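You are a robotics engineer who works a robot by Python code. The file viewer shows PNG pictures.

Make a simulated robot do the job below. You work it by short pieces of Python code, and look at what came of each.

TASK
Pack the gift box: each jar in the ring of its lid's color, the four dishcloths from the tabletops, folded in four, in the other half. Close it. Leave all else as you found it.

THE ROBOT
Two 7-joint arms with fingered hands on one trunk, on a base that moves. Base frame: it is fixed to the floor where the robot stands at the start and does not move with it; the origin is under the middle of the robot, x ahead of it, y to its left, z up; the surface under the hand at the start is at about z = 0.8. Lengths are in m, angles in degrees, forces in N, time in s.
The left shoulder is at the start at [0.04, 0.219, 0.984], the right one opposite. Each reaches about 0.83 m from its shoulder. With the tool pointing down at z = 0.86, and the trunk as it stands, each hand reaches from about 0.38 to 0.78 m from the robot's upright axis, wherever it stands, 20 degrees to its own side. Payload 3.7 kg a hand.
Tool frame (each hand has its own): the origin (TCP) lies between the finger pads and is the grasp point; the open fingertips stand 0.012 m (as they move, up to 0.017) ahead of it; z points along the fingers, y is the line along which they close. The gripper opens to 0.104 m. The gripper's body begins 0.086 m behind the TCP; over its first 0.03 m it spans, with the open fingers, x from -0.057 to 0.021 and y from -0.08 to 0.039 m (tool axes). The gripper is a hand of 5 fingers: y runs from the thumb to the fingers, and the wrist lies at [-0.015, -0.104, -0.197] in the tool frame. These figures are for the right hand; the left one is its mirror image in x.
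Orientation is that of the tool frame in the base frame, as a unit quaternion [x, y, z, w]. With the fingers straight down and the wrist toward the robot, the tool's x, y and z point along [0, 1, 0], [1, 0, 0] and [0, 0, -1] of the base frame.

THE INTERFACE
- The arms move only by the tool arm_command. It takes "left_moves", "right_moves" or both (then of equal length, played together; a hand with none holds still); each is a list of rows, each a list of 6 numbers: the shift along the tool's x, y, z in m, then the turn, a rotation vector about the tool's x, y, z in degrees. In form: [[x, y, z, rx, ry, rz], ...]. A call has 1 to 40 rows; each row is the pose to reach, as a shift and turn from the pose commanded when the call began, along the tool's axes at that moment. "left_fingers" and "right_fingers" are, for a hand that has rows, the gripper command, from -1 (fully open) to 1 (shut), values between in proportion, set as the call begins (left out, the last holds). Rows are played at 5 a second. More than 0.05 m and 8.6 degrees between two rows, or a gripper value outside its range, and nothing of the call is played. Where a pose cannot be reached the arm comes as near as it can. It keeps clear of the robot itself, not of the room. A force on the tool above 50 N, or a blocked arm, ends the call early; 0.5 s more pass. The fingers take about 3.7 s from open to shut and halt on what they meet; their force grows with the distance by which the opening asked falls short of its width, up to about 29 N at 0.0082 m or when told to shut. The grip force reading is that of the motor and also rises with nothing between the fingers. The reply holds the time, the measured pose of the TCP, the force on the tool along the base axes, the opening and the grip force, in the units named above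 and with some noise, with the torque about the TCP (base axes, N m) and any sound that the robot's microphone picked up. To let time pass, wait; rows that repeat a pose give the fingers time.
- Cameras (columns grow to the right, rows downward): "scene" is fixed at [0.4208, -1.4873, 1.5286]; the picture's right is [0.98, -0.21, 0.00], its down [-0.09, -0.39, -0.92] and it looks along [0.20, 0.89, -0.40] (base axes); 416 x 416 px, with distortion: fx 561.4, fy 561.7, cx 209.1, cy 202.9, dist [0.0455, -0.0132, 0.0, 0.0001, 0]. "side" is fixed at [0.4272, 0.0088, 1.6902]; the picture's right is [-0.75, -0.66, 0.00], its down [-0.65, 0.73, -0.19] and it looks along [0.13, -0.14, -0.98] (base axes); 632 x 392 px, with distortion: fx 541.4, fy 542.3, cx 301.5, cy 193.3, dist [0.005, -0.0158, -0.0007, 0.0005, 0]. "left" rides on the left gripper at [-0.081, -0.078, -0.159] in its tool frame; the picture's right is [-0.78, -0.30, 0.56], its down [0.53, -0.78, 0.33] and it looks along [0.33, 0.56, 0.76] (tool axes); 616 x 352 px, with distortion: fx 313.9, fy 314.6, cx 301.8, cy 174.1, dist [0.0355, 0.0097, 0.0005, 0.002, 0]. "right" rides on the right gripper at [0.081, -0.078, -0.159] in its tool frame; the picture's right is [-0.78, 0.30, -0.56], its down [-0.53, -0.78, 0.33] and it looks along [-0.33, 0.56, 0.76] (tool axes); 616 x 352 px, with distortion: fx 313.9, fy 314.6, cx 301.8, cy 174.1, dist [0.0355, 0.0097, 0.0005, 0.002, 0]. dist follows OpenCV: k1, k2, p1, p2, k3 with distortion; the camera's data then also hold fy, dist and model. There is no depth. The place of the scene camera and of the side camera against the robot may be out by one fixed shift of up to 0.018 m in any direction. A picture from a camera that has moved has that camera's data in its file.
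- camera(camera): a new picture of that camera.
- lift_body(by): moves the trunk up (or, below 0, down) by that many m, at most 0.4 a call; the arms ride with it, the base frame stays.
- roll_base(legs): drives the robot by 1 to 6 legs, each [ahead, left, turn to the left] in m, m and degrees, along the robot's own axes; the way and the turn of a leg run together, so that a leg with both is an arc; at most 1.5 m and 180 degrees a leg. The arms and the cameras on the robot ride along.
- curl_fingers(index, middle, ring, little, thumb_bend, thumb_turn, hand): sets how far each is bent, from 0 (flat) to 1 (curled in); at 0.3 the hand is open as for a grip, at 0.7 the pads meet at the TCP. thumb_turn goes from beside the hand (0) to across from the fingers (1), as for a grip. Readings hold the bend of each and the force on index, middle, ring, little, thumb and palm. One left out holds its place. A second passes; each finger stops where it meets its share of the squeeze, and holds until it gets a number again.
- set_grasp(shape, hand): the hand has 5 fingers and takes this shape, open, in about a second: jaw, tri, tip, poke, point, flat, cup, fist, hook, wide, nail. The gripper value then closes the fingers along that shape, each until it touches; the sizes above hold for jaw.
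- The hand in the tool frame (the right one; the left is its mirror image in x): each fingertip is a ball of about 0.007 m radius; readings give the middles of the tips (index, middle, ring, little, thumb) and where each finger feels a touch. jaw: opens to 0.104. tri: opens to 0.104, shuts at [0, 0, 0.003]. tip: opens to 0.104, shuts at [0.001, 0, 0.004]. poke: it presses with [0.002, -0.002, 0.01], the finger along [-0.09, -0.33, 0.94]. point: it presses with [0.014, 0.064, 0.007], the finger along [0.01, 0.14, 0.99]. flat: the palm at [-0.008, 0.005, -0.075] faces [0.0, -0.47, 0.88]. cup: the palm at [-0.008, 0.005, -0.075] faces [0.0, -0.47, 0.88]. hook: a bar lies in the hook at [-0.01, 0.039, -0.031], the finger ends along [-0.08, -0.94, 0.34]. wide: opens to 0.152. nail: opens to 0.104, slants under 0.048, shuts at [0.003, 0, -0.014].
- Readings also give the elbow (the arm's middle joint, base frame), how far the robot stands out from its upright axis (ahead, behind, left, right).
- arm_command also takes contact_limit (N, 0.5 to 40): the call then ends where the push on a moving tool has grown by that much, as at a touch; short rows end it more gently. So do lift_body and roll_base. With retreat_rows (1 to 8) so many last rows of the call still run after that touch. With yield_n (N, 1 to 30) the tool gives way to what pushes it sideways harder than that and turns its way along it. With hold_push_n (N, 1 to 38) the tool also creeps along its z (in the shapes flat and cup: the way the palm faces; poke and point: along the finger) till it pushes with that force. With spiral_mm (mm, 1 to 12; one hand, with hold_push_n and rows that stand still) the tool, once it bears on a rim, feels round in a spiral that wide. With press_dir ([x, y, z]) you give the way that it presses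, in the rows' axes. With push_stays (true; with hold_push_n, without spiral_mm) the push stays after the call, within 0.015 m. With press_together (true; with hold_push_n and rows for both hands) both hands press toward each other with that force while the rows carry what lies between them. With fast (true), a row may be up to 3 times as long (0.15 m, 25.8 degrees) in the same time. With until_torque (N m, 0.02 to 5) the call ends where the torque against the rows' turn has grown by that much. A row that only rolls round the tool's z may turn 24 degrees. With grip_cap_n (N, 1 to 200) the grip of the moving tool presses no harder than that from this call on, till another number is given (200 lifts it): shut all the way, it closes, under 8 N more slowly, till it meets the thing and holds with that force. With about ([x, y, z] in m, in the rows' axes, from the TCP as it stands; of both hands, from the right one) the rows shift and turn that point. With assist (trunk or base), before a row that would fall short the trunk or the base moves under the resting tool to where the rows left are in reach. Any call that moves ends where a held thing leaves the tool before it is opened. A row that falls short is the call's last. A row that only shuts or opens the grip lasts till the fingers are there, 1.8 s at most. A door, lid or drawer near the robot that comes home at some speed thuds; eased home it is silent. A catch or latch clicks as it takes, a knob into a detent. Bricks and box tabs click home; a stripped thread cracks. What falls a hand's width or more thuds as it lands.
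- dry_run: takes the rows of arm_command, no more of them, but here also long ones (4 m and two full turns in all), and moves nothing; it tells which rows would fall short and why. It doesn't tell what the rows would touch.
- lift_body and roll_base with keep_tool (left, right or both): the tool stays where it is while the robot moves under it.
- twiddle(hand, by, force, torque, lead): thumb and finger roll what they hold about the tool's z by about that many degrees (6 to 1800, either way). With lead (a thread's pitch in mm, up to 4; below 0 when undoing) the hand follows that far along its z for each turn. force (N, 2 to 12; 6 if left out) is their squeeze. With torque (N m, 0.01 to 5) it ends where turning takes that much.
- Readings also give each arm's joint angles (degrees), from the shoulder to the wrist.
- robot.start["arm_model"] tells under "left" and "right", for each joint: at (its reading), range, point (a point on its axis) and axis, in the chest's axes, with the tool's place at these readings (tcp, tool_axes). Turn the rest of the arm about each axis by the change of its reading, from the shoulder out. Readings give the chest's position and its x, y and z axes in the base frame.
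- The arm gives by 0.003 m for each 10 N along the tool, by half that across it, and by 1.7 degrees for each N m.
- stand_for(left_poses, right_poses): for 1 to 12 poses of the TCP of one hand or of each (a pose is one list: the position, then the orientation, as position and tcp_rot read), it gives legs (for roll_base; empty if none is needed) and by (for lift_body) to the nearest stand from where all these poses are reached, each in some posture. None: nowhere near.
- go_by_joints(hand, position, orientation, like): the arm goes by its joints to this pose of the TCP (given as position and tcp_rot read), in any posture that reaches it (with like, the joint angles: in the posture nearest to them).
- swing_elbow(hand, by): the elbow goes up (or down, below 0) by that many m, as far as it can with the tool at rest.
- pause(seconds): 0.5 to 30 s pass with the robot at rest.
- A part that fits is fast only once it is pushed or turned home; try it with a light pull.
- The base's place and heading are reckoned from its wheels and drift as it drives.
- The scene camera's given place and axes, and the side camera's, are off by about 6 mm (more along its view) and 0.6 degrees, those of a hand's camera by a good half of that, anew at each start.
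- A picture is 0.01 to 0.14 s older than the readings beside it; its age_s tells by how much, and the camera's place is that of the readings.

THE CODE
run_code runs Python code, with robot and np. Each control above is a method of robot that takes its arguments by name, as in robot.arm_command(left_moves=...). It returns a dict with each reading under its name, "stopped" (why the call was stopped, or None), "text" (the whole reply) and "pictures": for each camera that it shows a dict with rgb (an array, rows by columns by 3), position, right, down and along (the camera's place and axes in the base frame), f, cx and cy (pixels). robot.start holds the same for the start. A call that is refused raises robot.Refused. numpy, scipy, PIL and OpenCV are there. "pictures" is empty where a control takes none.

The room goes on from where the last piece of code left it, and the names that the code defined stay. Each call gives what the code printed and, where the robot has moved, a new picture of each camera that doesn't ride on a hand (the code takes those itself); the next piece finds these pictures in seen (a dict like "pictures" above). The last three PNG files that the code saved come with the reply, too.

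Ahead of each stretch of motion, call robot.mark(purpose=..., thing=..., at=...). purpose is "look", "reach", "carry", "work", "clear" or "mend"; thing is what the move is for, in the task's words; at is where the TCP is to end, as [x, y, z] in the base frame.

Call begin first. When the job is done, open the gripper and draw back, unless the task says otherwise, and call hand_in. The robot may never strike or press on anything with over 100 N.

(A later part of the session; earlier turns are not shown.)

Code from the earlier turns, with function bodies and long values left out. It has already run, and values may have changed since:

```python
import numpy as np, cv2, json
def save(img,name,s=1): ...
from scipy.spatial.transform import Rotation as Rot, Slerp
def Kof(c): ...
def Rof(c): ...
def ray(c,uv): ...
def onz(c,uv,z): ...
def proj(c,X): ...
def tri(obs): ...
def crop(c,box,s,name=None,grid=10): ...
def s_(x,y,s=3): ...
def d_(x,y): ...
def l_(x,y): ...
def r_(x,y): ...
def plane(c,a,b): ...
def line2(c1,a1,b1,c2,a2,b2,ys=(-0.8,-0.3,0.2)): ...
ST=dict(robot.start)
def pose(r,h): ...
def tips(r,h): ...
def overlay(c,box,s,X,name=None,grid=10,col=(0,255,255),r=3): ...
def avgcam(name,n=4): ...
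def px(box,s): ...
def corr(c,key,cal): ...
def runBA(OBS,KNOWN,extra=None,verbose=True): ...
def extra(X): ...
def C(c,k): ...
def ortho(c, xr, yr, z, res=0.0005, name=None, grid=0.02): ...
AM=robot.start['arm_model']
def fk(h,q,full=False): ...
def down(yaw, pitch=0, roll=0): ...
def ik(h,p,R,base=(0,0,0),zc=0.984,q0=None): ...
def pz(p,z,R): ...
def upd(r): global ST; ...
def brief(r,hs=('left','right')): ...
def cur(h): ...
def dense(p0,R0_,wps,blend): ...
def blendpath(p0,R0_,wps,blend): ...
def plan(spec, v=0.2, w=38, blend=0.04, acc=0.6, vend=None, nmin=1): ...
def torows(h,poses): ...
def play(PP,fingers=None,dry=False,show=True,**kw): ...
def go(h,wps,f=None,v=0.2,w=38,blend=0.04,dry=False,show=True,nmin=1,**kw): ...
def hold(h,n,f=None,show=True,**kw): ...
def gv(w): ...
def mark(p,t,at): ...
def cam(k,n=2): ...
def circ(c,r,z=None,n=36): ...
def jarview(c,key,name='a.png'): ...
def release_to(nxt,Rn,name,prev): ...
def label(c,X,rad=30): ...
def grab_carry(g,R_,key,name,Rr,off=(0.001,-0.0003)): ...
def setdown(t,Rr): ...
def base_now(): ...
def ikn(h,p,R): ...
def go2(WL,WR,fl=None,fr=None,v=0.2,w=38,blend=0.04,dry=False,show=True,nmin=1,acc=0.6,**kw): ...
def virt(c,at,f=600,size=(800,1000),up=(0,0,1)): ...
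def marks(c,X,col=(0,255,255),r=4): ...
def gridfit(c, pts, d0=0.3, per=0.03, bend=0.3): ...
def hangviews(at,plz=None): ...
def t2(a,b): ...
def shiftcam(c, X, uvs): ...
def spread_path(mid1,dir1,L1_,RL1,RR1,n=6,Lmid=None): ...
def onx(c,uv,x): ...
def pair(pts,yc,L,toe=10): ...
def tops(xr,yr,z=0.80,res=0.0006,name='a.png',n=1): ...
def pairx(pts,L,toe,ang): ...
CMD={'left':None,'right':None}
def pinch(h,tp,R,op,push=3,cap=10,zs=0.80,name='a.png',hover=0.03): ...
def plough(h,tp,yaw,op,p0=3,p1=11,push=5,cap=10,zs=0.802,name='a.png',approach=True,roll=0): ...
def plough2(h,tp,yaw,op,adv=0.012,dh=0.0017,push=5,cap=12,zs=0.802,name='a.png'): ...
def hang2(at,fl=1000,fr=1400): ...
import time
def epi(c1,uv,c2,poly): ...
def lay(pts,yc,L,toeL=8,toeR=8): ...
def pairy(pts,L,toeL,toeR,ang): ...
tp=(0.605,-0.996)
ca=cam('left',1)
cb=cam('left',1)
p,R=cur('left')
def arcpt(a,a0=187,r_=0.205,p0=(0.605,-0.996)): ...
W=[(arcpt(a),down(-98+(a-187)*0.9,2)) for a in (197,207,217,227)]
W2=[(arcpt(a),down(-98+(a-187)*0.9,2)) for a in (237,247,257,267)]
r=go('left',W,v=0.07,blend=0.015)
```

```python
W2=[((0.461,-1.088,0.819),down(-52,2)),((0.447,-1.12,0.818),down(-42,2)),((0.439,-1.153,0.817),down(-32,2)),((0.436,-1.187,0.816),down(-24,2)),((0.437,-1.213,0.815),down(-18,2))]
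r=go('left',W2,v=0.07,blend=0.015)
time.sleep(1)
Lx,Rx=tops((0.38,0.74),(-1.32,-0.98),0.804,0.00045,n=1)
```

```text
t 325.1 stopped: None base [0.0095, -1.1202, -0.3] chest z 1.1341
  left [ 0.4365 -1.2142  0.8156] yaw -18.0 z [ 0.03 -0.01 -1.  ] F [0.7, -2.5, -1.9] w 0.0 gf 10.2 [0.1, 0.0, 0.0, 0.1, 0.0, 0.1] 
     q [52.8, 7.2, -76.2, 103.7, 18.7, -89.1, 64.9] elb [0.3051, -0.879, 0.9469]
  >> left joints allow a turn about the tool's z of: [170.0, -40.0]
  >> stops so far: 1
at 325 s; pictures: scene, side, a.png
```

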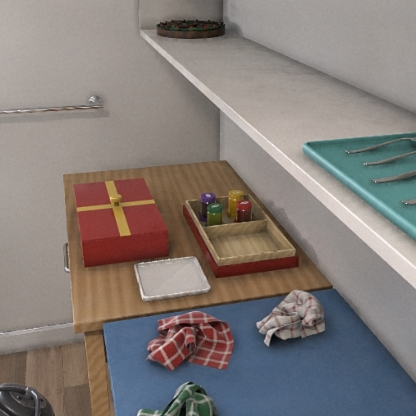

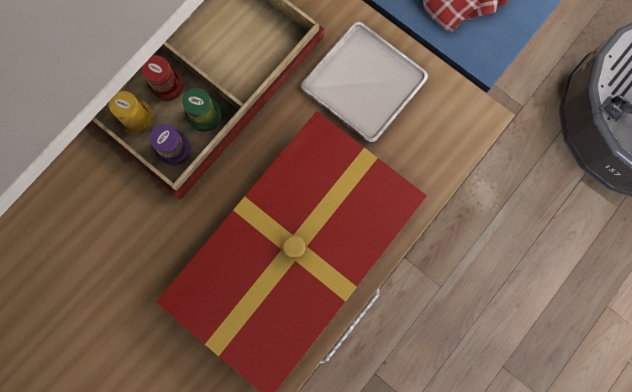

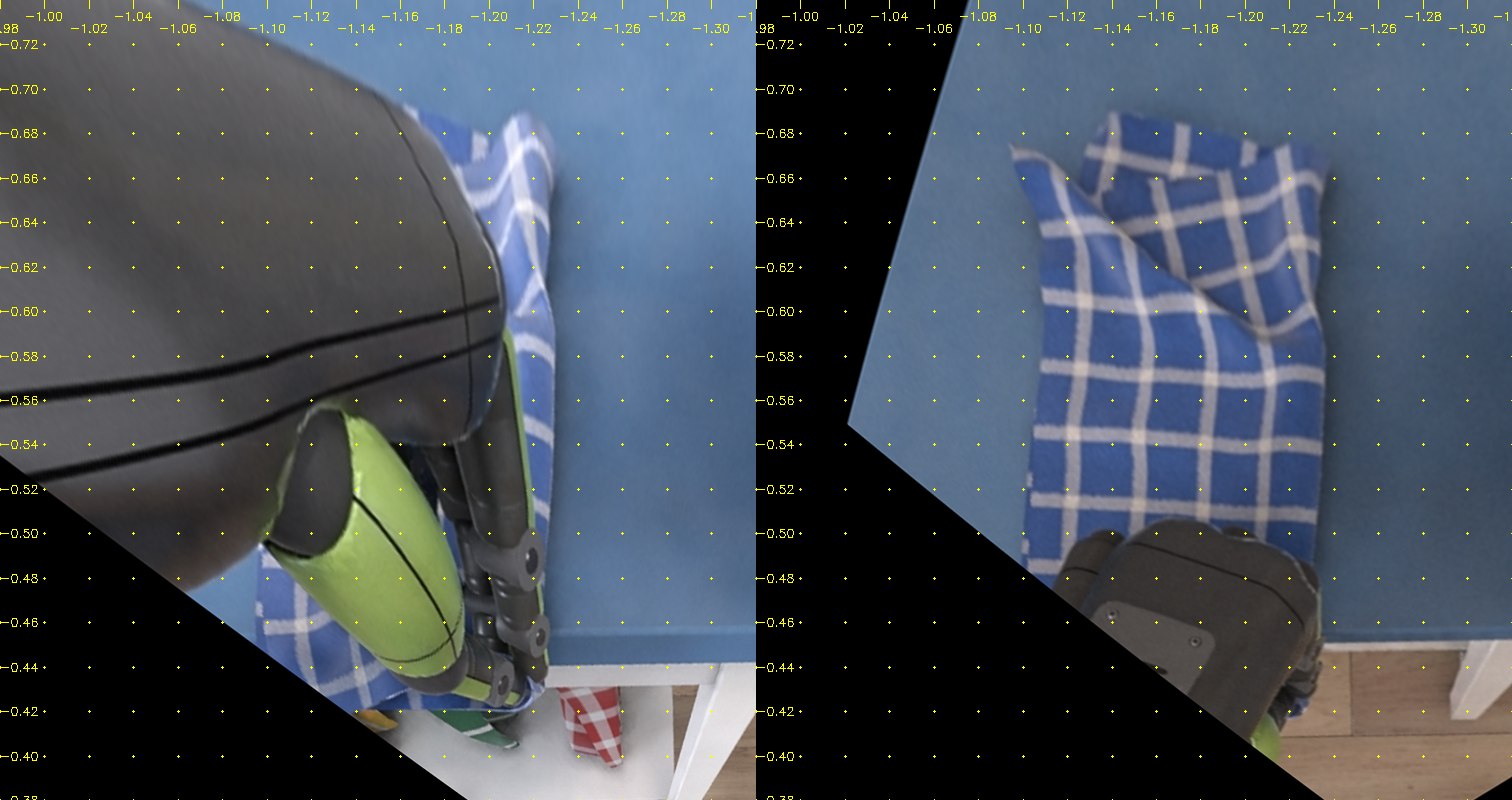

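```python
mark('clear','blue dishcloth',(0.42,-1.15,0.87))
hold('left',4,f=gv(0.035),show=False)
r=go('left',[((0.435,-1.205,0.845),down(-18,8)),((0.43,-1.14,0.875),down(-15,20))],v=0.12,f=gv(0.05))
if r['stopped']: r=go('left',[((0.43,-1.14,0.875),down(-15,20))],v=0.12)
def ori(h,yaw,pitch,beta=16,alpha=10):
    s=1 if h=='right' else -1
    return down(yaw,pitch)*Rot.from_euler('y',s*beta,degrees=True)*Rot.from_euler('z',-s*alpha,degrees=True)
for bx in (-0.12,-0.18,-0.24):
  for zc in (1.134,1.0):
    for pt in (60,75):
        print(bx,zc,pt,ik('left',np.array([0.44,-1.112,0.80]),ori('left',2,pt),(bx,-1.165,0),zc,ST['left_joint angles']),
          ik('right',np.array([0.44,-1.218,0.80]),ori('right',2,pt),(bx,-1.165,0),zc,ST['right_joint angles']))
print(AM['right']['range'])
Lx=cam('left',2)
save(virt(Lx,(0.45,-1.165,0.80),1100,(1100,800))['rgb'],'a.png')
```

```text
t 328.7 stopped: None base [0.0095, -1.1202, -0.3] chest z 1.1332
  left [ 0.4302 -1.1402  0.8751] yaw -15.0 z [ 0.33 -0.09 -0.94] F [0.6, -2.2, -1.9] w 0.0482 gf 0.1 [0.1, 0.0, 0.0, 0.0, 0.0, 0.0] 
     q [51.6, 21.9, -78.2, 127.1, 2.1, -92.5, 71.2] elb [0.2879, -0.7992, 0.9499]
  >> left joints allow a turn about the tool's z of: [270.0, -30.0]
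  >> stops so far: 1
-0.12 1.134 60 (array([  53.,   30., -105.,   89.,  -62.,  -66.,  128.]), 0.0, array([ 0.14, -0.8 ,  0.96])) (array([  13.,   21.,  -33.,   85., -161.,  -11., -169.]), 36.5, array([ 0.  , -1.49,  0.85]))
-0.12 1.134 75 (array([  56.,   22., -119.,   76.,  -69.,  -83.,  137.]), 0.0, array([ 0.16, -0.84,  0.96])) (array([  17.,   19.,  -39.,   70., -161.,  -38., -169.]), 49.2, array([ 0.02, -1.48,  0.85]))
-0.12 1.0 60 (array([ 52.,  39., -83., 111., -47., -57., 102.]), 0.0, array([ 0.13, -0.76,  0.84])) (array([  16.,   21.,  -25.,  108., -161.,   16., -169.]), 31.5, array([ 0.02, -1.49,  0.72]))
-0.12 1.0 75 (array([  60.,   36., -101.,  102.,  -66.,  -70.,  118.]), 0.0, array([ 0.15, -0.78,  0.86])) (array([  16.,   25.,  -30.,   99., -161.,   -9., -169.]), 45.6, array([ 0.02, -1.51,  0.73]))
-0.18 1.134 60 (array([  57.,   25., -105.,   76.,  -61.,  -60.,  135.]), 0.0, array([ 0.1 , -0.83,  0.97])) (array([  23.,   17.,  -35.,   72., -161.,  -15., -169.]), 27.9, array([-0.01, -1.46,  0.86]))
-0.18 1.134 75 (array([  59.,   16., -120.,   61.,  -66.,  -78.,  147.]), 0.0, array([ 0.12, -0.87,  0.96])) (array([  28.,   13.,  -41.,   52., -161.,  -44., -169.]), 38.4, array([ 0.02, -1.44,  0.87]))
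-0.18 1.0 60 (array([ 55.,  34., -81.,  98., -47., -49., 106.]), 0.0, array([ 0.08, -0.78,  0.85])) (array([  25.,   19.,  -28.,   95., -161.,   12., -169.]), 24.9, array([ 0.  , -1.48,  0.73]))
-0.18 1.0 75 (array([  65.,   31., -102.,   89.,  -65.,  -65.,  126.]), 0.0, array([ 0.11, -0.8 ,  0.88])) (array([  26.,   21.,  -33.,   86., -161.,  -13., -169.]), 37.7, array([ 0.01, -1.49,  0.74]))
-0.24 1.134 60 (array([  61.,   17., -109.,   59.,  -61.,  -55.,  147.]), 0.0, array([ 0.07, -0.87,  0.98])) (array([  33.,   11.,  -38.,   54., -161.,  -20., -169.]), 18.1, array([-0.02, -1.43,  0.88]))
-0.24 1.134 75 (array([  59.,    7., -124.,   38.,  -63.,  -71.,  160.]), 0.0, array([ 0.06, -0.93,  0.96])) (array([  47.,   -4.,  -42.,    5., -161.,  -65., -169.]), 19.0, array([ 0.04, -1.35,  0.93]))
-0.24 1.0 60 (array([ 59.,  29., -81.,  83., -49., -41., 113.]), 0.0, array([ 0.05, -0.81,  0.86])) (array([  34.,   15.,  -31.,   80., -161.,    6., -169.]), 17.7, array([-0.01, -1.46,  0.76]))
-0.24 1.0 75 (array([  69.,   24., -105.,   74.,  -64.,  -61.,  137.]), 0.0, array([ 0.07, -0.83,  0.89])) (array([  36.,   16.,  -36.,   69., -161.,  -19., -169.]), 29.2, array([-0.01, -1.46,  0.76]))
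[[-66.0, 170.0], [-23.0, 147.0], [-147.0, 147.0], [2.0, 144.0], [-164.0, 164.0], [-115.0, 115.0], [-172.0, 172.0]]
at 329 s; pictures: scene, side, a.png
```

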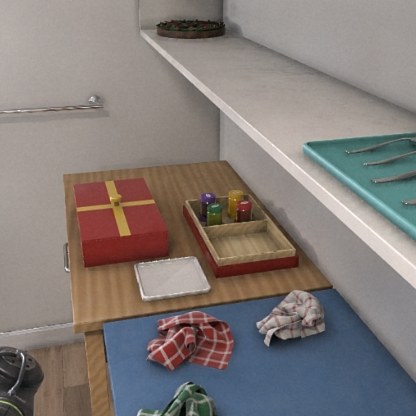

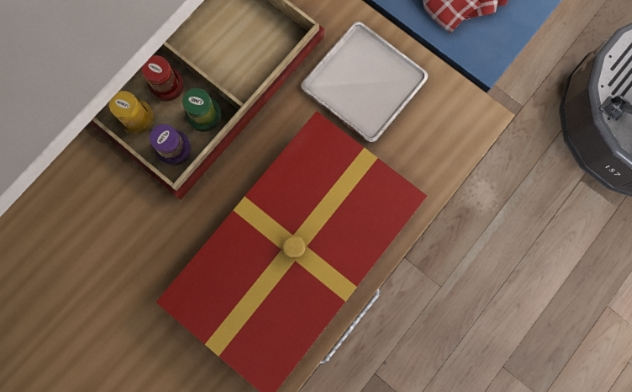

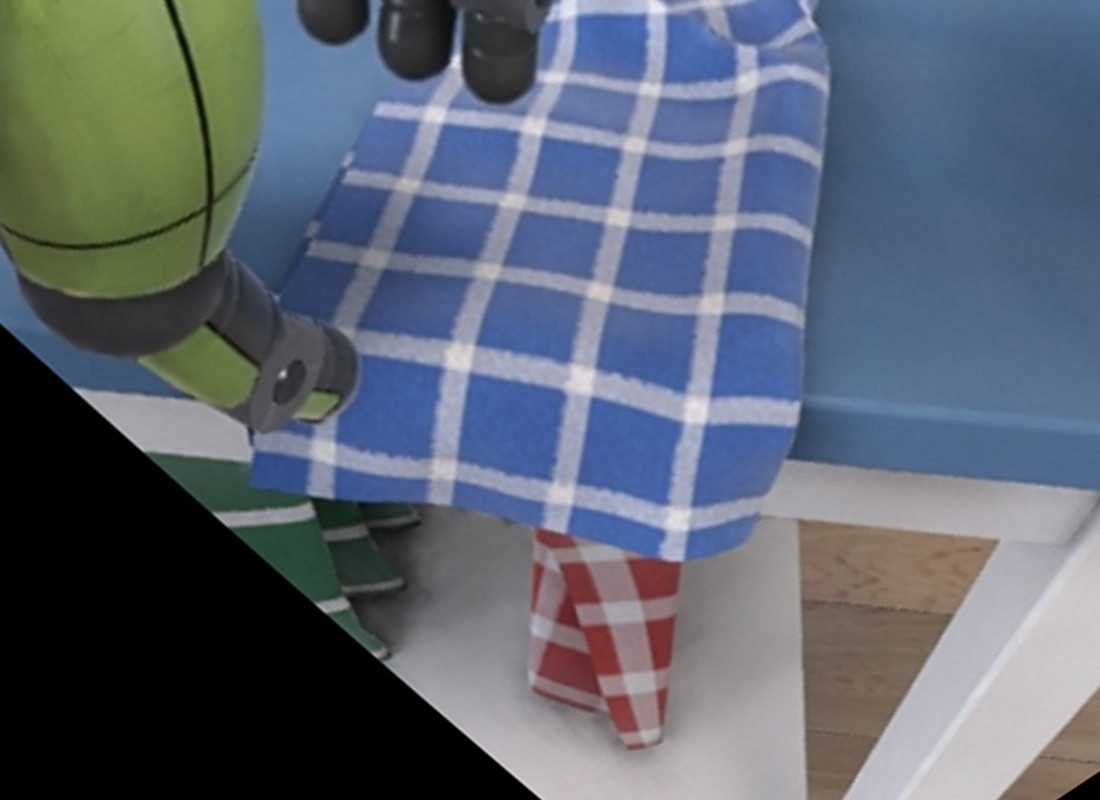

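```python
mark('reach','blue dishcloth',(0.44,-1.112,0.795))
r=upd(robot.roll_base(legs=[[-0.135,-0.045,0]]));CMD['left']=CMD['right']=None;brief(r,('left','right'))
def jsim(h,q0,q1,n=10):
    b=base_now();Rb=Rot.from_euler('z',b[2],degrees=True);o=np.array([b[0],b[1],ST['chest position'][2]])
    for t in np.linspace(0,1,n+1):
        P_,Rt,pts,_=fk(h,np.array(q0)*(1-t)+np.array(q1)*t,True)
        c=P_+Rt@np.array([0.081 if h=='right' else -0.081,-0.078,-0.159])
        print(round(t,1),(Rb.apply(P_)+o).round(3),(Rb.apply(c)+o).round(3),(Rb.apply(pts[3])+o).round(2))
pR=np.array([0.37,-1.25,0.83]);RR=ori('right',2,65)
q,e,el=ik('right',pR,RR,base_now(),ST['chest position'][2],[53,30,-100,95,-50,-66,115]);print(q,e,el)
jsim('right',ST['right_joint angles'],q)
```

```text
t 330.6 stopped: None base [-0.129, -1.1646, -0.4] chest z 1.1332
  left [ 0.2925 -1.1862  0.8752] yaw -14.9 z [ 0.33 -0.09 -0.94] F [0.9, -2.3, -2.0] w 0.0482 gf 0.1 [0.0, 0.0, 0.1, 0.0, 0.0, 0.1] 
     q [51.6, 21.9, -78.2, 127.0, 2.2, -92.5, 71.2] elb [0.1509, -0.8451, 0.95]
  right [ 0.3495 -1.3811  0.9894] yaw 14.8 z [ 0. -0. -1.] F [-0.1, -0.2, -0.2] w 0.0383 gf 0.1 [0.0, 0.0, 0.0, 0.1, 0.0, 0.0] 
     q [124.4, 58.5, -121.0, 118.6, -103.4, 54.3, -129.7] elb [0.0638, -1.6441, 1.2271]
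  >> stops so far: 1
[  52.   42. -107.  103.  -73.  -70.  127.] 0.0 [ 0.1  -1.58  0.98]
0.0 [ 0.349 -1.381  0.992] [ 0.252 -1.322  1.15 ] [ 0.06 -1.64  1.23]
0.1 [ 0.35  -1.314  0.975] [ 0.288 -1.312  1.16 ] [ 0.08 -1.64  1.21]
0.2 [ 0.354 -1.26   0.973] [ 0.327 -1.327  1.154] [ 0.1  -1.63  1.19]
0.3 [ 0.363 -1.224  0.979] [ 0.36  -1.357  1.12 ] [ 0.11 -1.63  1.17]
0.4 [ 0.377 -1.206  0.981] [ 0.377 -1.386  1.056] [ 0.12 -1.62  1.15]
0.5 [ 0.392 -1.204  0.973] [ 0.369 -1.397  0.974] [ 0.13 -1.62  1.12]
0.6 [ 0.403 -1.21   0.953] [ 0.337 -1.383  0.892] [ 0.13 -1.61  1.09]
0.7 [ 0.406 -1.22   0.923] [ 0.29  -1.346  0.831] [ 0.13 -1.6   1.06]
0.8 [ 0.402 -1.229  0.89 ] [ 0.242 -1.299  0.802] [ 0.12 -1.6   1.03]
0.9 [ 0.39  -1.239  0.859] [ 0.205 -1.258  0.803] [ 0.11 -1.59  1.  ]
1.0 [ 0.373 -1.254  0.834] [ 0.18  -1.239  0.821] [ 0.1  -1.58  0.98]
at 331 s; pictures: scene, side
```

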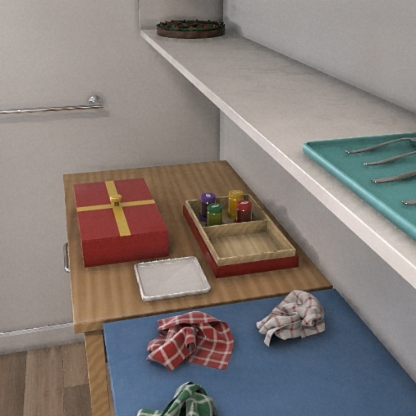

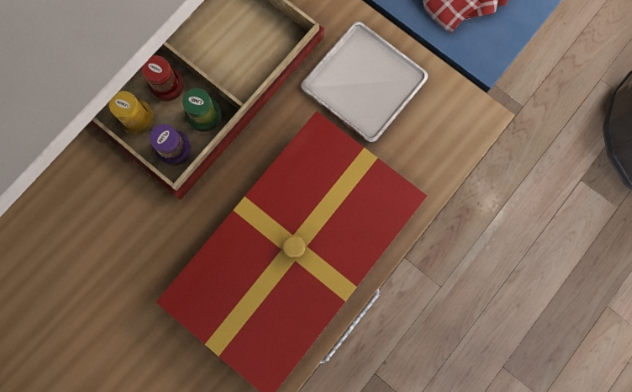

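```python
r=go('left',[((0.37,-1.08,0.83),ori('left',2,65))],v=0.15,show=False)
r=upd(robot.go_by_joints(hand='right',position=pR.tolist(),orientation=RR.as_quat().tolist(),like=[float(x) for x in q]));CMD['right']=None;CMD['left']=None
brief(r,('left','right'))
Lx=cam('left',2);Rx=cam('right',2)
vl=virt(Lx,(0.44,-1.165,0.79),900,(750,600));vr=virt(Rx,(0.44,-1.165,0.79),900,(750,600))
save(np.hstack([vl['rgb'],vr['rgb']]),'a.png')
save(np.hstack([Lx['rgb'],Rx['rgb']]),'b.png')
```

```text
t 338.0 stopped: None base [-0.1289, -1.1645, -0.4] chest z 1.1328
  left [ 0.3698 -1.0792  0.8303] yaw -22.1 z [ 0.88 -0.24 -0.41] F [1.3, -0.7, -1.3] w 0.0485 gf 0.1 [0.0, 0.0, 0.0, 0.0, 0.0, 0.1] 
     q [35.8, 41.5, -87.0, 104.4, -76.6, -62.4, 118.3] elb [0.0601, -0.749, 0.9311]
  right [ 0.3696 -1.2497  0.83  ] yaw 25.4 z [ 0.86  0.31 -0.41] F [-0.6, -0.4, 0.2] w 0.0383 gf 0.1 [0.1, 0.1, 0.0, 0.1, 0.0, 0.0] 
     q [50.9, 42.3, -106.0, 103.8, -73.1, -69.0, 126.7] elb [0.0991, -1.5819, 0.9731]
  >> stops so far: 1
at 338 s; pictures: scene, side, a.png, b.png
```

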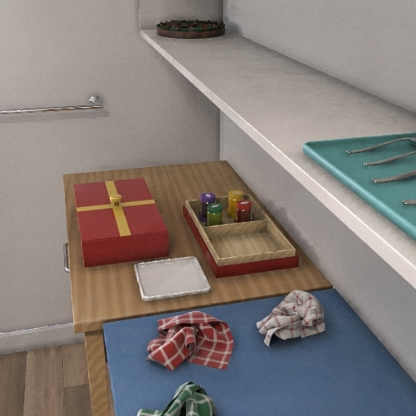

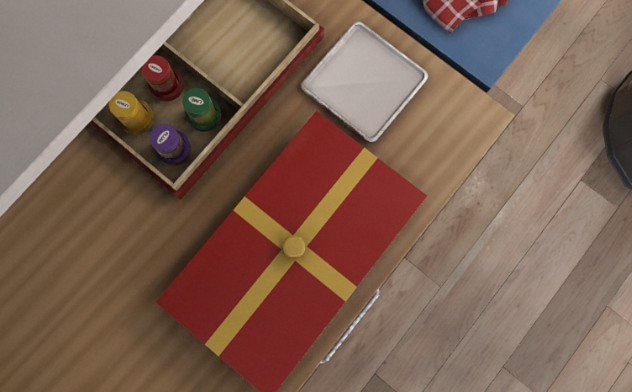

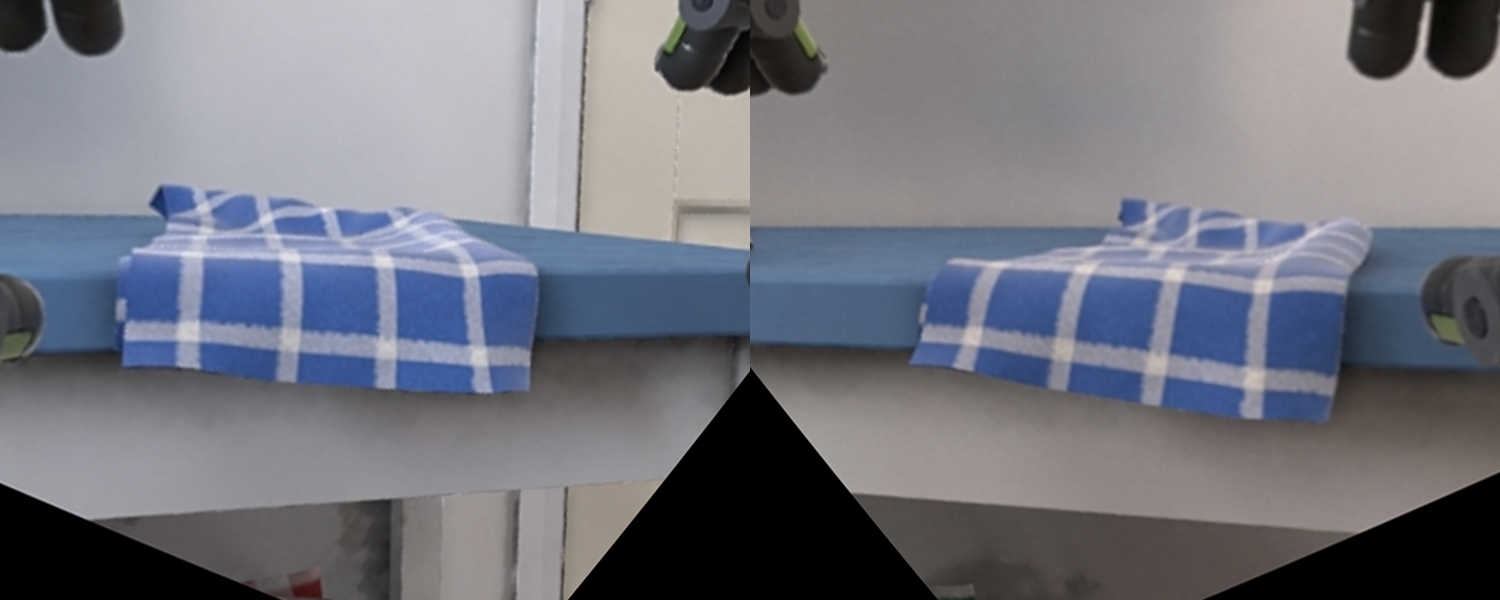

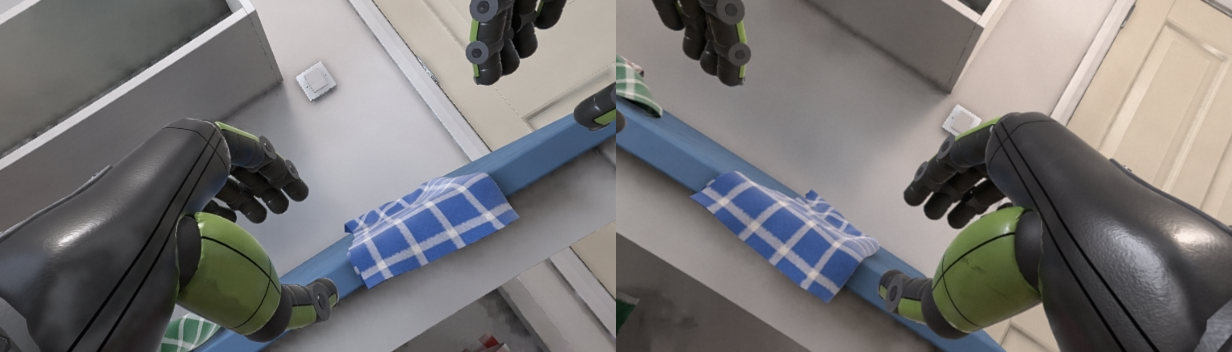

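```python
TL=tips(ST,'left');TR=tips(ST,'right')
print(proj(vl,TR[[0,1,4]]),proj(vr,TL[[0,1,4]]),proj(vl,TL[[0,1,4]]),proj(vr,TR[[0,1,4]]))
prs=[((123,366),(160,365)),((529,391),(580,421)),((190,333),(222,338)),((291,340),(317,350)),((388,349),(412,364)),((479,355),(507,381)),((194,255),(238,262)),((290,257),(336,265)),((383,262),(425,270)),((470,267),(516,279))]
for a,b in prs: print(tri([(vl,a),(vr,b)]))
for uv in [(80,276),(600,276),(80,350),(600,339)]: print('L',onx(vl,uv,0.456))
for uv in [(100,279),(630,293),(100,342),(630,367)]: print('R',onx(vr,uv,0.456))
```

```text
[[715.9249  61.964 ]
 [762.6317  67.148 ]
 [817.6928 271.2783]] [[ 41.0277  56.5821]
 [ -1.2649  58.3245]
 [-69.2195 288.7295]] [[ 89.1175  23.5846]
 [ 12.2878  20.5293]
 [ -4.5271 311.5164]] [[631.8144  45.9106]
 [711.3571  46.6775]
 [711.1909 290.7438]]
(array([ 0.4396, -1.092 ,  0.7696]), [0.0033, 0.0033])
(array([ 0.4674, -1.2257,  0.7517]), [0.002, 0.002])
(array([ 0.4469, -1.1109,  0.7778]), [0.0029, 0.0029])
(array([ 0.4537, -1.1415,  0.7739]), [0.0027, 0.0027])
(array([ 0.4562, -1.1729,  0.7699]), [0.0022, 0.0022])
(array([ 0.4559, -1.2035,  0.7665]), [0.0026, 0.0026])
(array([ 0.4568, -1.1126,  0.8012]), [0.0019, 0.0019])
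(array([ 0.4692, -1.1432,  0.7996]), [0.0016, 0.0016])
(array([ 0.4697, -1.1741,  0.798 ]), [0.0011, 0.0011])
(array([ 0.4695, -1.2043,  0.7958]), [0.0011, 0.0011])
L [ 0.456  -1.0794  0.7974]
L [ 0.456  -1.2452  0.7943]
L [ 0.456  -1.0786  0.7753]
L [ 0.456  -1.2459  0.773 ]
R [ 0.456  -1.0603  0.7924]
R [ 0.456  -1.2398  0.7926]
R [ 0.456  -1.0594  0.7699]
R [ 0.456  -1.2405  0.7701]
at 338 s; pictures: none, as the robot has not moved
```

```python
vl0,vr0=vl,vr
print(onx(vl,(123,366),0.443),onx(vr,(580,421),0.447))
RL=ori('left',2,90,16,8);RR=ori('right',2,90,16,8)
def thumb_off(op): return np.array([0,-(op/2+0.0078),0.0025])
def tcp_for_thumb(P,R,op): return np.array(P)-R.apply(thumb_off(op))
WL=[(tcp_for_thumb((0.412,-1.104,0.748),RL,0.06),RL)];WR=[(tcp_for_thumb((0.414,-1.215,0.742),RR,0.06),RR)]
print(WL[0][0],WR[0][0])
r=go2(WL,WR,dry=True,v=0.12)
if 'fall short' not in r['text']:
    r=go2(WL,WR,fl=gv(0.06),fr=gv(0.06),v=0.12)
    Lx=cam('left',2);Rx=cam('right',2)
    vl=virt(Lx,(0.445,-1.14,0.775),900,(750,600));vr=virt(Rx,(0.445,-1.18,0.775),900,(750,600))
    save(np.hstack([vl['rgb'],vr['rgb']]),'a.png')
```

```text
[ 0.443  -1.0917  0.7724] [ 0.447  -1.2266  0.7547]
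[ 0.4083 -1.1085  0.7854] [ 0.41   -1.2108  0.7794]
5 every row is in reach
left fingertips at the last pose, as now bent (base frame): [[0.41, -1.121, 0.816], [0.414, -1.104, 0.818], [0.414, -1.088, 0.821], [0.407, -1.07, 0.826], [0.413, -1.106, 0.752]]
right fingertips at the last pose, as now bent (base frame): [[0.411, -1.201, 0.805], [0.417, -1.217, 0.808], [0.418, -1.233, 0.811], [0.411, -1.251, 0.815], [0.415, -1.214, 0.752]]
t 340.0 stopped: None base [-0.1289, -1.1645, -0.4] chest z 1.1332
  left [ 0.4089 -1.1093  0.7852] yaw -103.1 z [ 0.97 -0.25 -0.  ] F [1.5, -0.3, -0.9] w 0.0597 gf 0.0 [0.0, 0.0, 0.1, 0.1, 0.0, 0.0] 
     q [35.0, 18.7, -90.3, 58.0, -104.4, -82.7, 143.6] elb [0.0878, -0.8619, 0.882]
  right [ 0.4106 -1.2109  0.7795] yaw 109.2 z [0.95 0.31 0.  ] F [-0.9, -0.4, 0.2] w 0.0591 gf 0.1 [0.0, 0.0, 0.1, 0.1, 0.0, 0.0] 
     q [42.4, 16.3, -106.5, 53.7, -93.9, -89.2, 147.5] elb [0.115, -1.4529, 0.9011]
  >> left joints allow a turn about the tool's z of: [90.0, -40.0]
  >> right joints allow a turn about the tool's z of: [40.0, -110.0]
  >> stops so far: 1
at 340 s; pictures: scene, side, a.png
```

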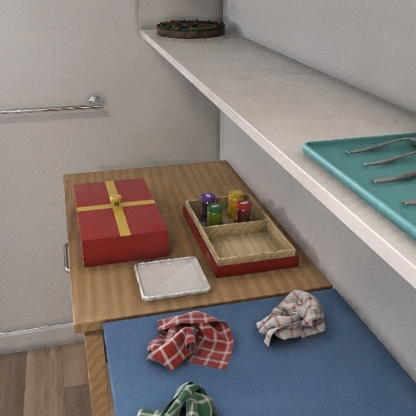

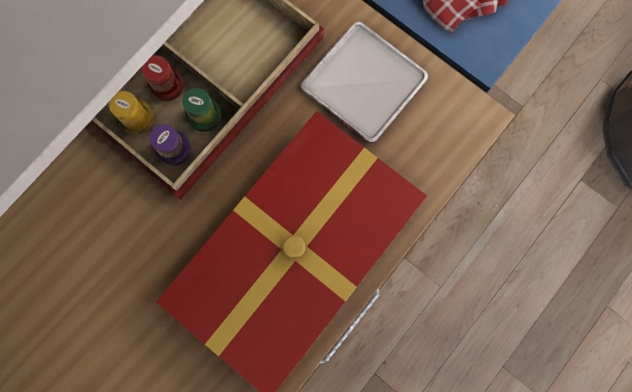

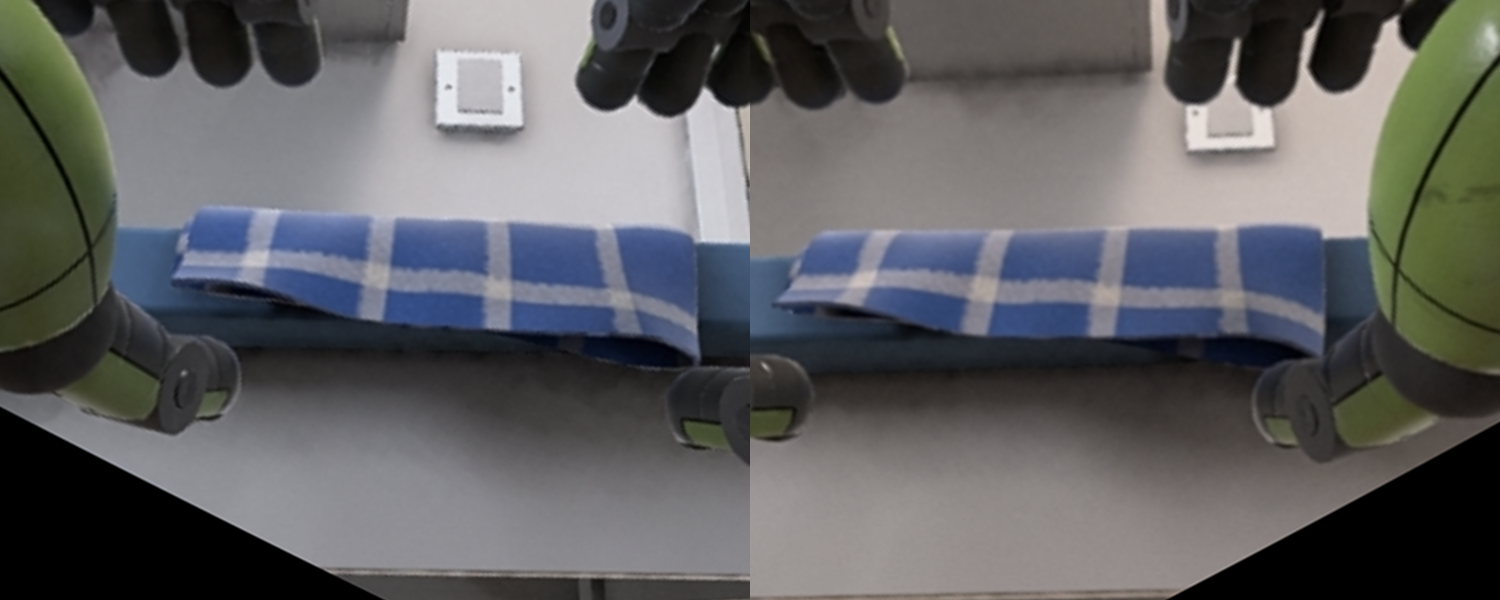

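```python
for a,b in [((172,284),(123,366)),((256,259),(190,333)),((376,275),(291,340)),((620,302),(479,355))]: print('L',tri([(vl,a),(vl0,b)]))
for a,b in [((572,360),(580,421)),((482,297),(507,381)),((358,294),(412,364)),((112,287),(222,338))]: print('R',tri([(vr,a),(vr0,b)]))
print('edge top L',epi(vl,(150,229),vl0,[(40,276),(115,276)]),'bot',epi(vl,(150,344),vl0,[(40,351),(115,350)]))
print('edge top R',epi(vr,(600,239),vr0,[(600,292),(660,294)]),'bot',epi(vr,(300,370),vr0,[(100,342),(660,368)]))
print('apron',epi(vl,(550,573),vl0,[(100,520),(650,482)]),epi(vr,(200,594),vr0,[(110,495),(600,532)]))
print(tips(ST,'left')[[0,4]],tips(ST,'right')[[0,4]])
```

```text
L (array([ 0.4328, -1.0927,  0.7743]), [0.0004, 0.0004])
L (array([ 0.4369, -1.1111,  0.7824]), [0.0005, 0.0005])
L (array([ 0.4388, -1.1399,  0.779 ]), [0.0003, 0.0003])
L (array([ 0.4393, -1.1979,  0.7723]), [0.0003, 0.0003])
R (array([ 0.4401, -1.2264,  0.7566]), [0.0005, 0.0005])
R (array([ 0.431 , -1.206 ,  0.7692]), [0.0005, 0.0005])
R (array([ 0.4341, -1.1774,  0.7721]), [0.0006, 0.0006])
R (array([ 0.4361, -1.1162,  0.7768]), [0.0003, 0.0003])
edge top L (array([ 0.4527, -1.0811,  0.7977]), 0.0001, array([ 84., 276.])) bot (array([ 0.4724, -1.0786,  0.7724]), 0.0001, array([ 86., 350.]))
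edge top R (array([ 0.4521, -1.2375,  0.7931]), 0.0, array([622., 293.])) bot (array([ 0.4737, -1.1566,  0.7667]), 0.0007, array([375., 355.]))
apron (array([ 0.4812, -1.1854,  0.7133]), 0.0003, array([408., 499.])) (array([ 0.4757, -1.1334,  0.7082]), 0.0003, array([318., 511.]))
[[ 0.4101 -1.1208  0.8207]
 [ 0.4137 -1.106   0.748 ]] [[ 0.4103 -1.1988  0.815 ]
 [ 0.4149 -1.2144  0.7421]]
at 340 s; pictures: none, as the robot has not moved
```

```python
PL=[(0.447,-1.109,0.754),(0.446,-1.109,0.766),(0.441,-1.109,0.774),(0.436,-1.109,0.780)]
PR=[(0.457,-1.211,0.741),(0.454,-1.211,0.754),(0.443,-1.211,0.763),(0.434,-1.211,0.773)]
WL=[(tcp_for_thumb(P,RL,0.06),RL) for P in PL];WR=[(tcp_for_thumb(P,RR,0.06),RR) for P in PR]
r=go2(WL,WR,dry=True,v=0.05,blend=0.005)
if 'fall short' not in r['text']:
    r=go2(WL,WR,v=0.04,blend=0.005,contact_limit=6)
    Lx=cam('left',2);Rx=cam('right',2)
    vl=virt(Lx,(0.44,-1.14,0.79),900,(750,600));vr=virt(Rx,(0.44,-1.18,0.79),900,(750,600))
    save(np.hstack([vl['rgb'],vr['rgb']]),'a.png')
```

```text
9 every row is in reach
left fingertips at the last pose, as now bent (base frame): [[0.434, -1.126, 0.853], [0.438, -1.11, 0.855], [0.438, -1.093, 0.859], [0.43, -1.077, 0.862], [0.437, -1.11, 0.78]]
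right fingertips at the last pose, as now bent (base frame): [[0.431, -1.195, 0.846], [0.436, -1.211, 0.849], [0.437, -1.227, 0.852], [0.43, -1.246, 0.855], [0.435, -1.211, 0.773]]
t 343.7 stopped: None base [-0.1289, -1.1645, -0.4] chest z 1.1332
  left [ 0.4331 -1.114   0.8173] yaw -106.5 z [ 0.97 -0.25  0.01] F [0.3, 0.0, -0.3] w 0.0597 gf 0.1 [0.0, 0.0, 0.0, 0.0, 0.0, 0.0] 
     q [38.2, 19.9, -88.6, 61.9, -102.9, -78.6, 141.7] elb [0.1009, -0.855, 0.8941]
  right [ 0.4306 -1.2069  0.811 ] yaw 108.8 z [0.95 0.31 0.  ] F [0.0, -0.1, -0.3] w 0.0591 gf 0.0 [0.0, 0.1, 0.1, 0.0, 0.1, 0.0] 
     q [45.9, 18.5, -104.7, 59.4, -93.1, -85.2, 145.0] elb [0.1269, -1.4651, 0.916]
  >> left joints allow a turn about the tool's z of: [90.0, -50.0]
  >> right joints allow a turn about the tool's z of: [50.0, -100.0]
  >> stops so far: 1
at 344 s; pictures: scene, side, a.png
```

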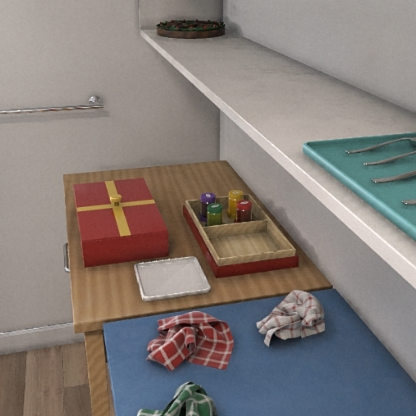

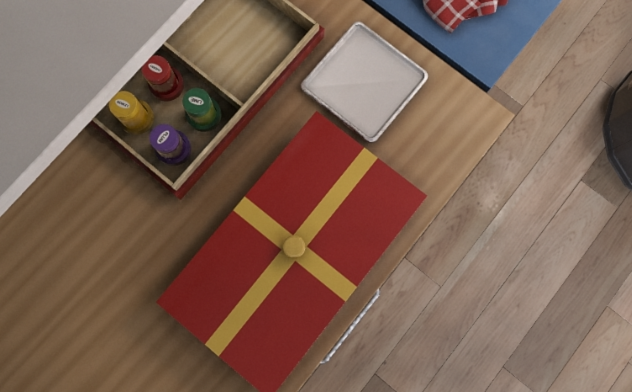

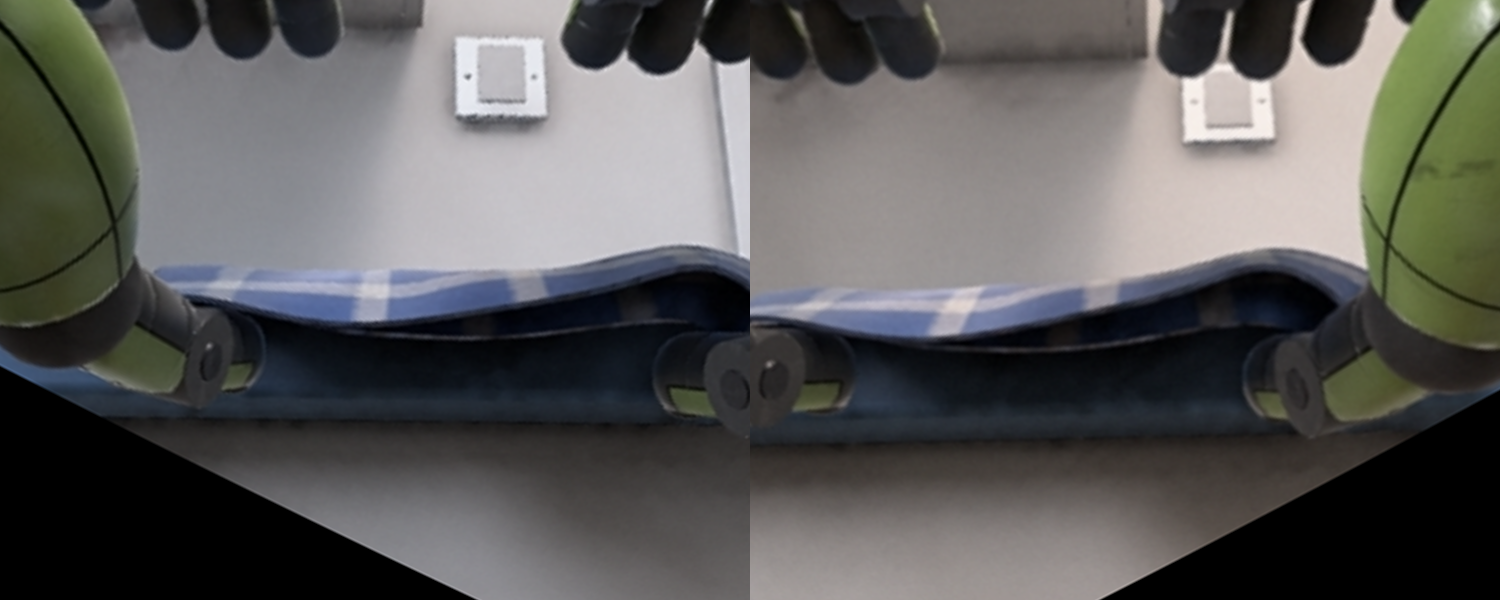

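```python
mark('reach','blue dishcloth',(0.43,-1.16,0.79))
pl,_=cur('left');pr,_=cur('right')
gl=np.array([0.4315,-1.109,0.795]);gr=np.array([0.429,-1.211,0.789]);n=13
ts=np.arange(1,n+1)/n
r=play({'left':[(pl+(gl-pl)*t,RL) for t in ts],'right':[(pr+(gr-pr)*t,RR) for t in ts]},{'left':1,'right':1},grip_cap_n=10)
Lx=cam('left',2);Rx=cam('right',2)
vl=virt(Lx,(0.44,-1.14,0.79),900,(750,600));vr=virt(Rx,(0.44,-1.18,0.79),900,(750,600))
save(np.hstack([vl['rgb'],vr['rgb']]),'a.png')
print(r['left_fingertips'],r['right_fingertips'])
```

```text
t 346.7 stopped: None base [-0.1289, -1.1645, -0.4] chest z 1.1332
  left [ 0.4319 -1.1106  0.7949] yaw -106.5 z [ 0.97 -0.25  0.01] F [-0.2, -1.5, -0.1] w 0.0 gf 9.9 [0.1, 0.0, 0.0, 0.1, 0.0, 0.1] 
     q [37.0, 17.1, -89.3, 54.7, -104.2, -81.2, 145.9] elb [0.0991, -0.87, 0.8871]
  right [ 0.4301 -1.211   0.7893] yaw 109.4 z [0.95 0.31 0.  ] F [0.3, 1.5, 0.4] w 0.0 gf 10.2 [0.0, 0.1, 0.0, 0.0, 0.0, 0.1] 
     q [43.7, 15.7, -105.0, 51.9, -94.1, -87.0, 149.3] elb [0.121, -1.45, 0.9051]
  >> left joints allow a turn about the tool's z of: [100.0, -40.0]
  >> right joints allow a turn about the tool's z of: [40.0, -110.0]
  >> stops so far: 1
[[-0.0084, 0.0033, 0.004], [0.0109, 0.003, 0.0043], [0.028, 0.0004, 0.0015], [0.0441, 0.0018, -0.0124], [-0.0006, -0.0106, 0.0036]] [[0.0073, 0.0037, 0.0046], [-0.0103, 0.0023, 0.0047], [-0.0262, -0.001, 0.0005], [-0.0435, 0.0021, -0.0118], [0.0016, -0.0109, 0.004]]
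at 347 s; pictures: scene, side, a.png
```

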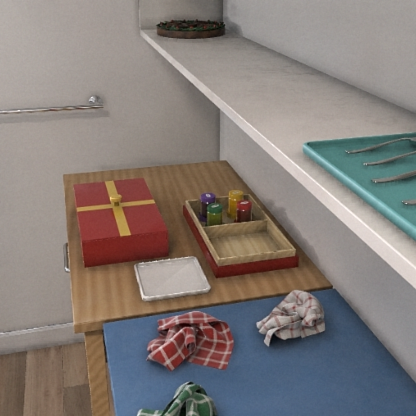

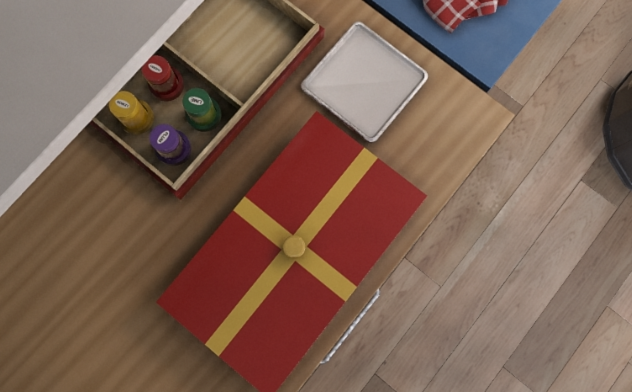

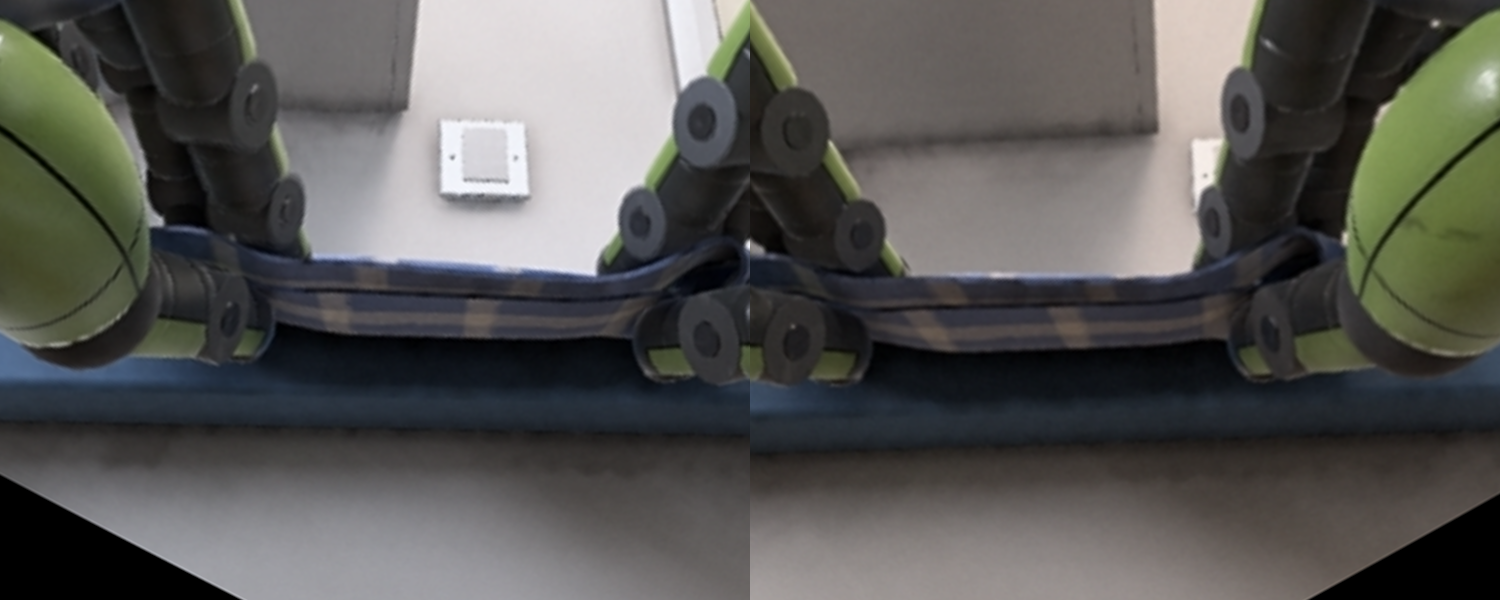

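```python
def duo(pts,L,yaw=2,beta=16,alpha=8):
    WL=[];WR=[]
    for x,y,z,pt in pts:
        e=np.array([-np.sin(np.radians(yaw)),np.cos(np.radians(yaw)),0]);m=np.array([x,y,z])
        WL.append((m+e*L/2,ori('left',yaw,pt,beta,alpha)));WR.append((m-e*L/2,ori('right',yaw,pt,beta,alpha)))
    return WL,WR
WL,WR=duo([(0.435,-1.161,0.84,86),(0.455,-1.161,0.95,68),(0.46,-1.165,1.06,55),(0.44,-1.172,1.125,48)],0.098)
for x,z,pt in [(0.695,1.09,45),(0.76,1.04,38),(0.89,0.955,32),(0.765,0.865,28)]:
    a,b=duo([(x,-0.248,z,pt)],0.098)
    print(ik('left',*a[0],(0.125,-0.23,0),1.133,ST['left_joint angles']),ik('right',*b[0],(0.125,-0.23,0),1.133,ST['right_joint angles']))
r=go2(WL,WR,dry=True,v=0.14)
if 'fall short' not in r['text']:
    mark('carry','blue dishcloth',(0.44,-1.172,1.125))
    r=go2(WL,WR,v=0.14)
    time.sleep(3)
    vl,vr=hang2((0.45,-1.172,1.02),700,700)
```

```text
(array([ 86.,  36., -83., 119.,   9., -67.,  87.]), 0.0, array([0.43, 0.16, 1.12])) (array([ 108.,   44., -109.,  120.,    7.,  -53.,  106.]), 0.0, array([ 0.39, -0.65,  1.2 ]))
(array([ 88.,  33., -90., 102.,  14., -54.,  89.]), 0.0, array([0.44, 0.14, 1.12])) (array([ 118.,   31., -130.,  102.,    5.,  -38.,  127.]), 0.0, array([ 0.42, -0.6 ,  1.25]))
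(array([ 102.,    6., -139.,   56.,   11.,  -19.,  137.]), 0.0, array([0.48, 0.01, 1.19])) (array([ 103.,   10., -144.,   56.,  -18.,  -13.,  166.]), 0.0, array([ 0.47, -0.49,  1.19]))
(array([  80.,   27., -104.,   89.,    3.,  -44.,  106.]), 0.0, array([0.45, 0.12, 1.08])) (array([  96.,   26., -131.,   89.,   -7.,  -35.,  135.]), 0.0, array([ 0.45, -0.57,  1.15]))
14 every row is in reach
left fingertips at the last pose, as now bent (base frame): [[0.44, -1.132, 1.124], [0.446, -1.114, 1.123], [0.446, -1.097, 1.122], [0.442, -1.079, 1.131], [0.434, -1.124, 1.114]]
right fingertips at the last pose, as now bent (base frame): [[0.445, -1.211, 1.126], [0.449, -1.229, 1.123], [0.449, -1.246, 1.123], [0.448, -1.264, 1.131], [0.436, -1.22, 1.114]]
t 350.1 stopped: None base [-0.1289, -1.1645, -0.4] chest z 1.1338
  left [ 0.438  -1.1233  1.1252] yaw -10.0 z [ 0.72 -0.25 -0.64] F [-0.5, -1.4, -0.9] w 0.0 gf 10.0 [0.0, 0.1, 0.0, 0.0, 0.0, 0.0] 
     q [78.4, 36.5, -68.9, 120.8, 9.3, -68.9, 75.3] elb [0.175, -0.7711, 1.0882]
  right [ 0.4408 -1.2197  1.1254] yaw 14.6 z [ 0.71  0.3  -0.64] F [0.6, 0.6, -0.6] w 0.0 gf 10.2 [0.0, 0.0, 0.0, 0.0, 0.0, 0.0] 
     q [96.5, 44.0, -89.8, 120.4, 11.3, -56.9, 90.0] elb [0.1501, -1.589, 1.1621]
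  >> left joints allow a turn about the tool's z of: [60.0, -60.0]
  >> right joints allow a turn about the tool's z of: [110.0, -340.0]
  >> stops so far: 1
at 353 s; pictures: scene, side, a.png
```

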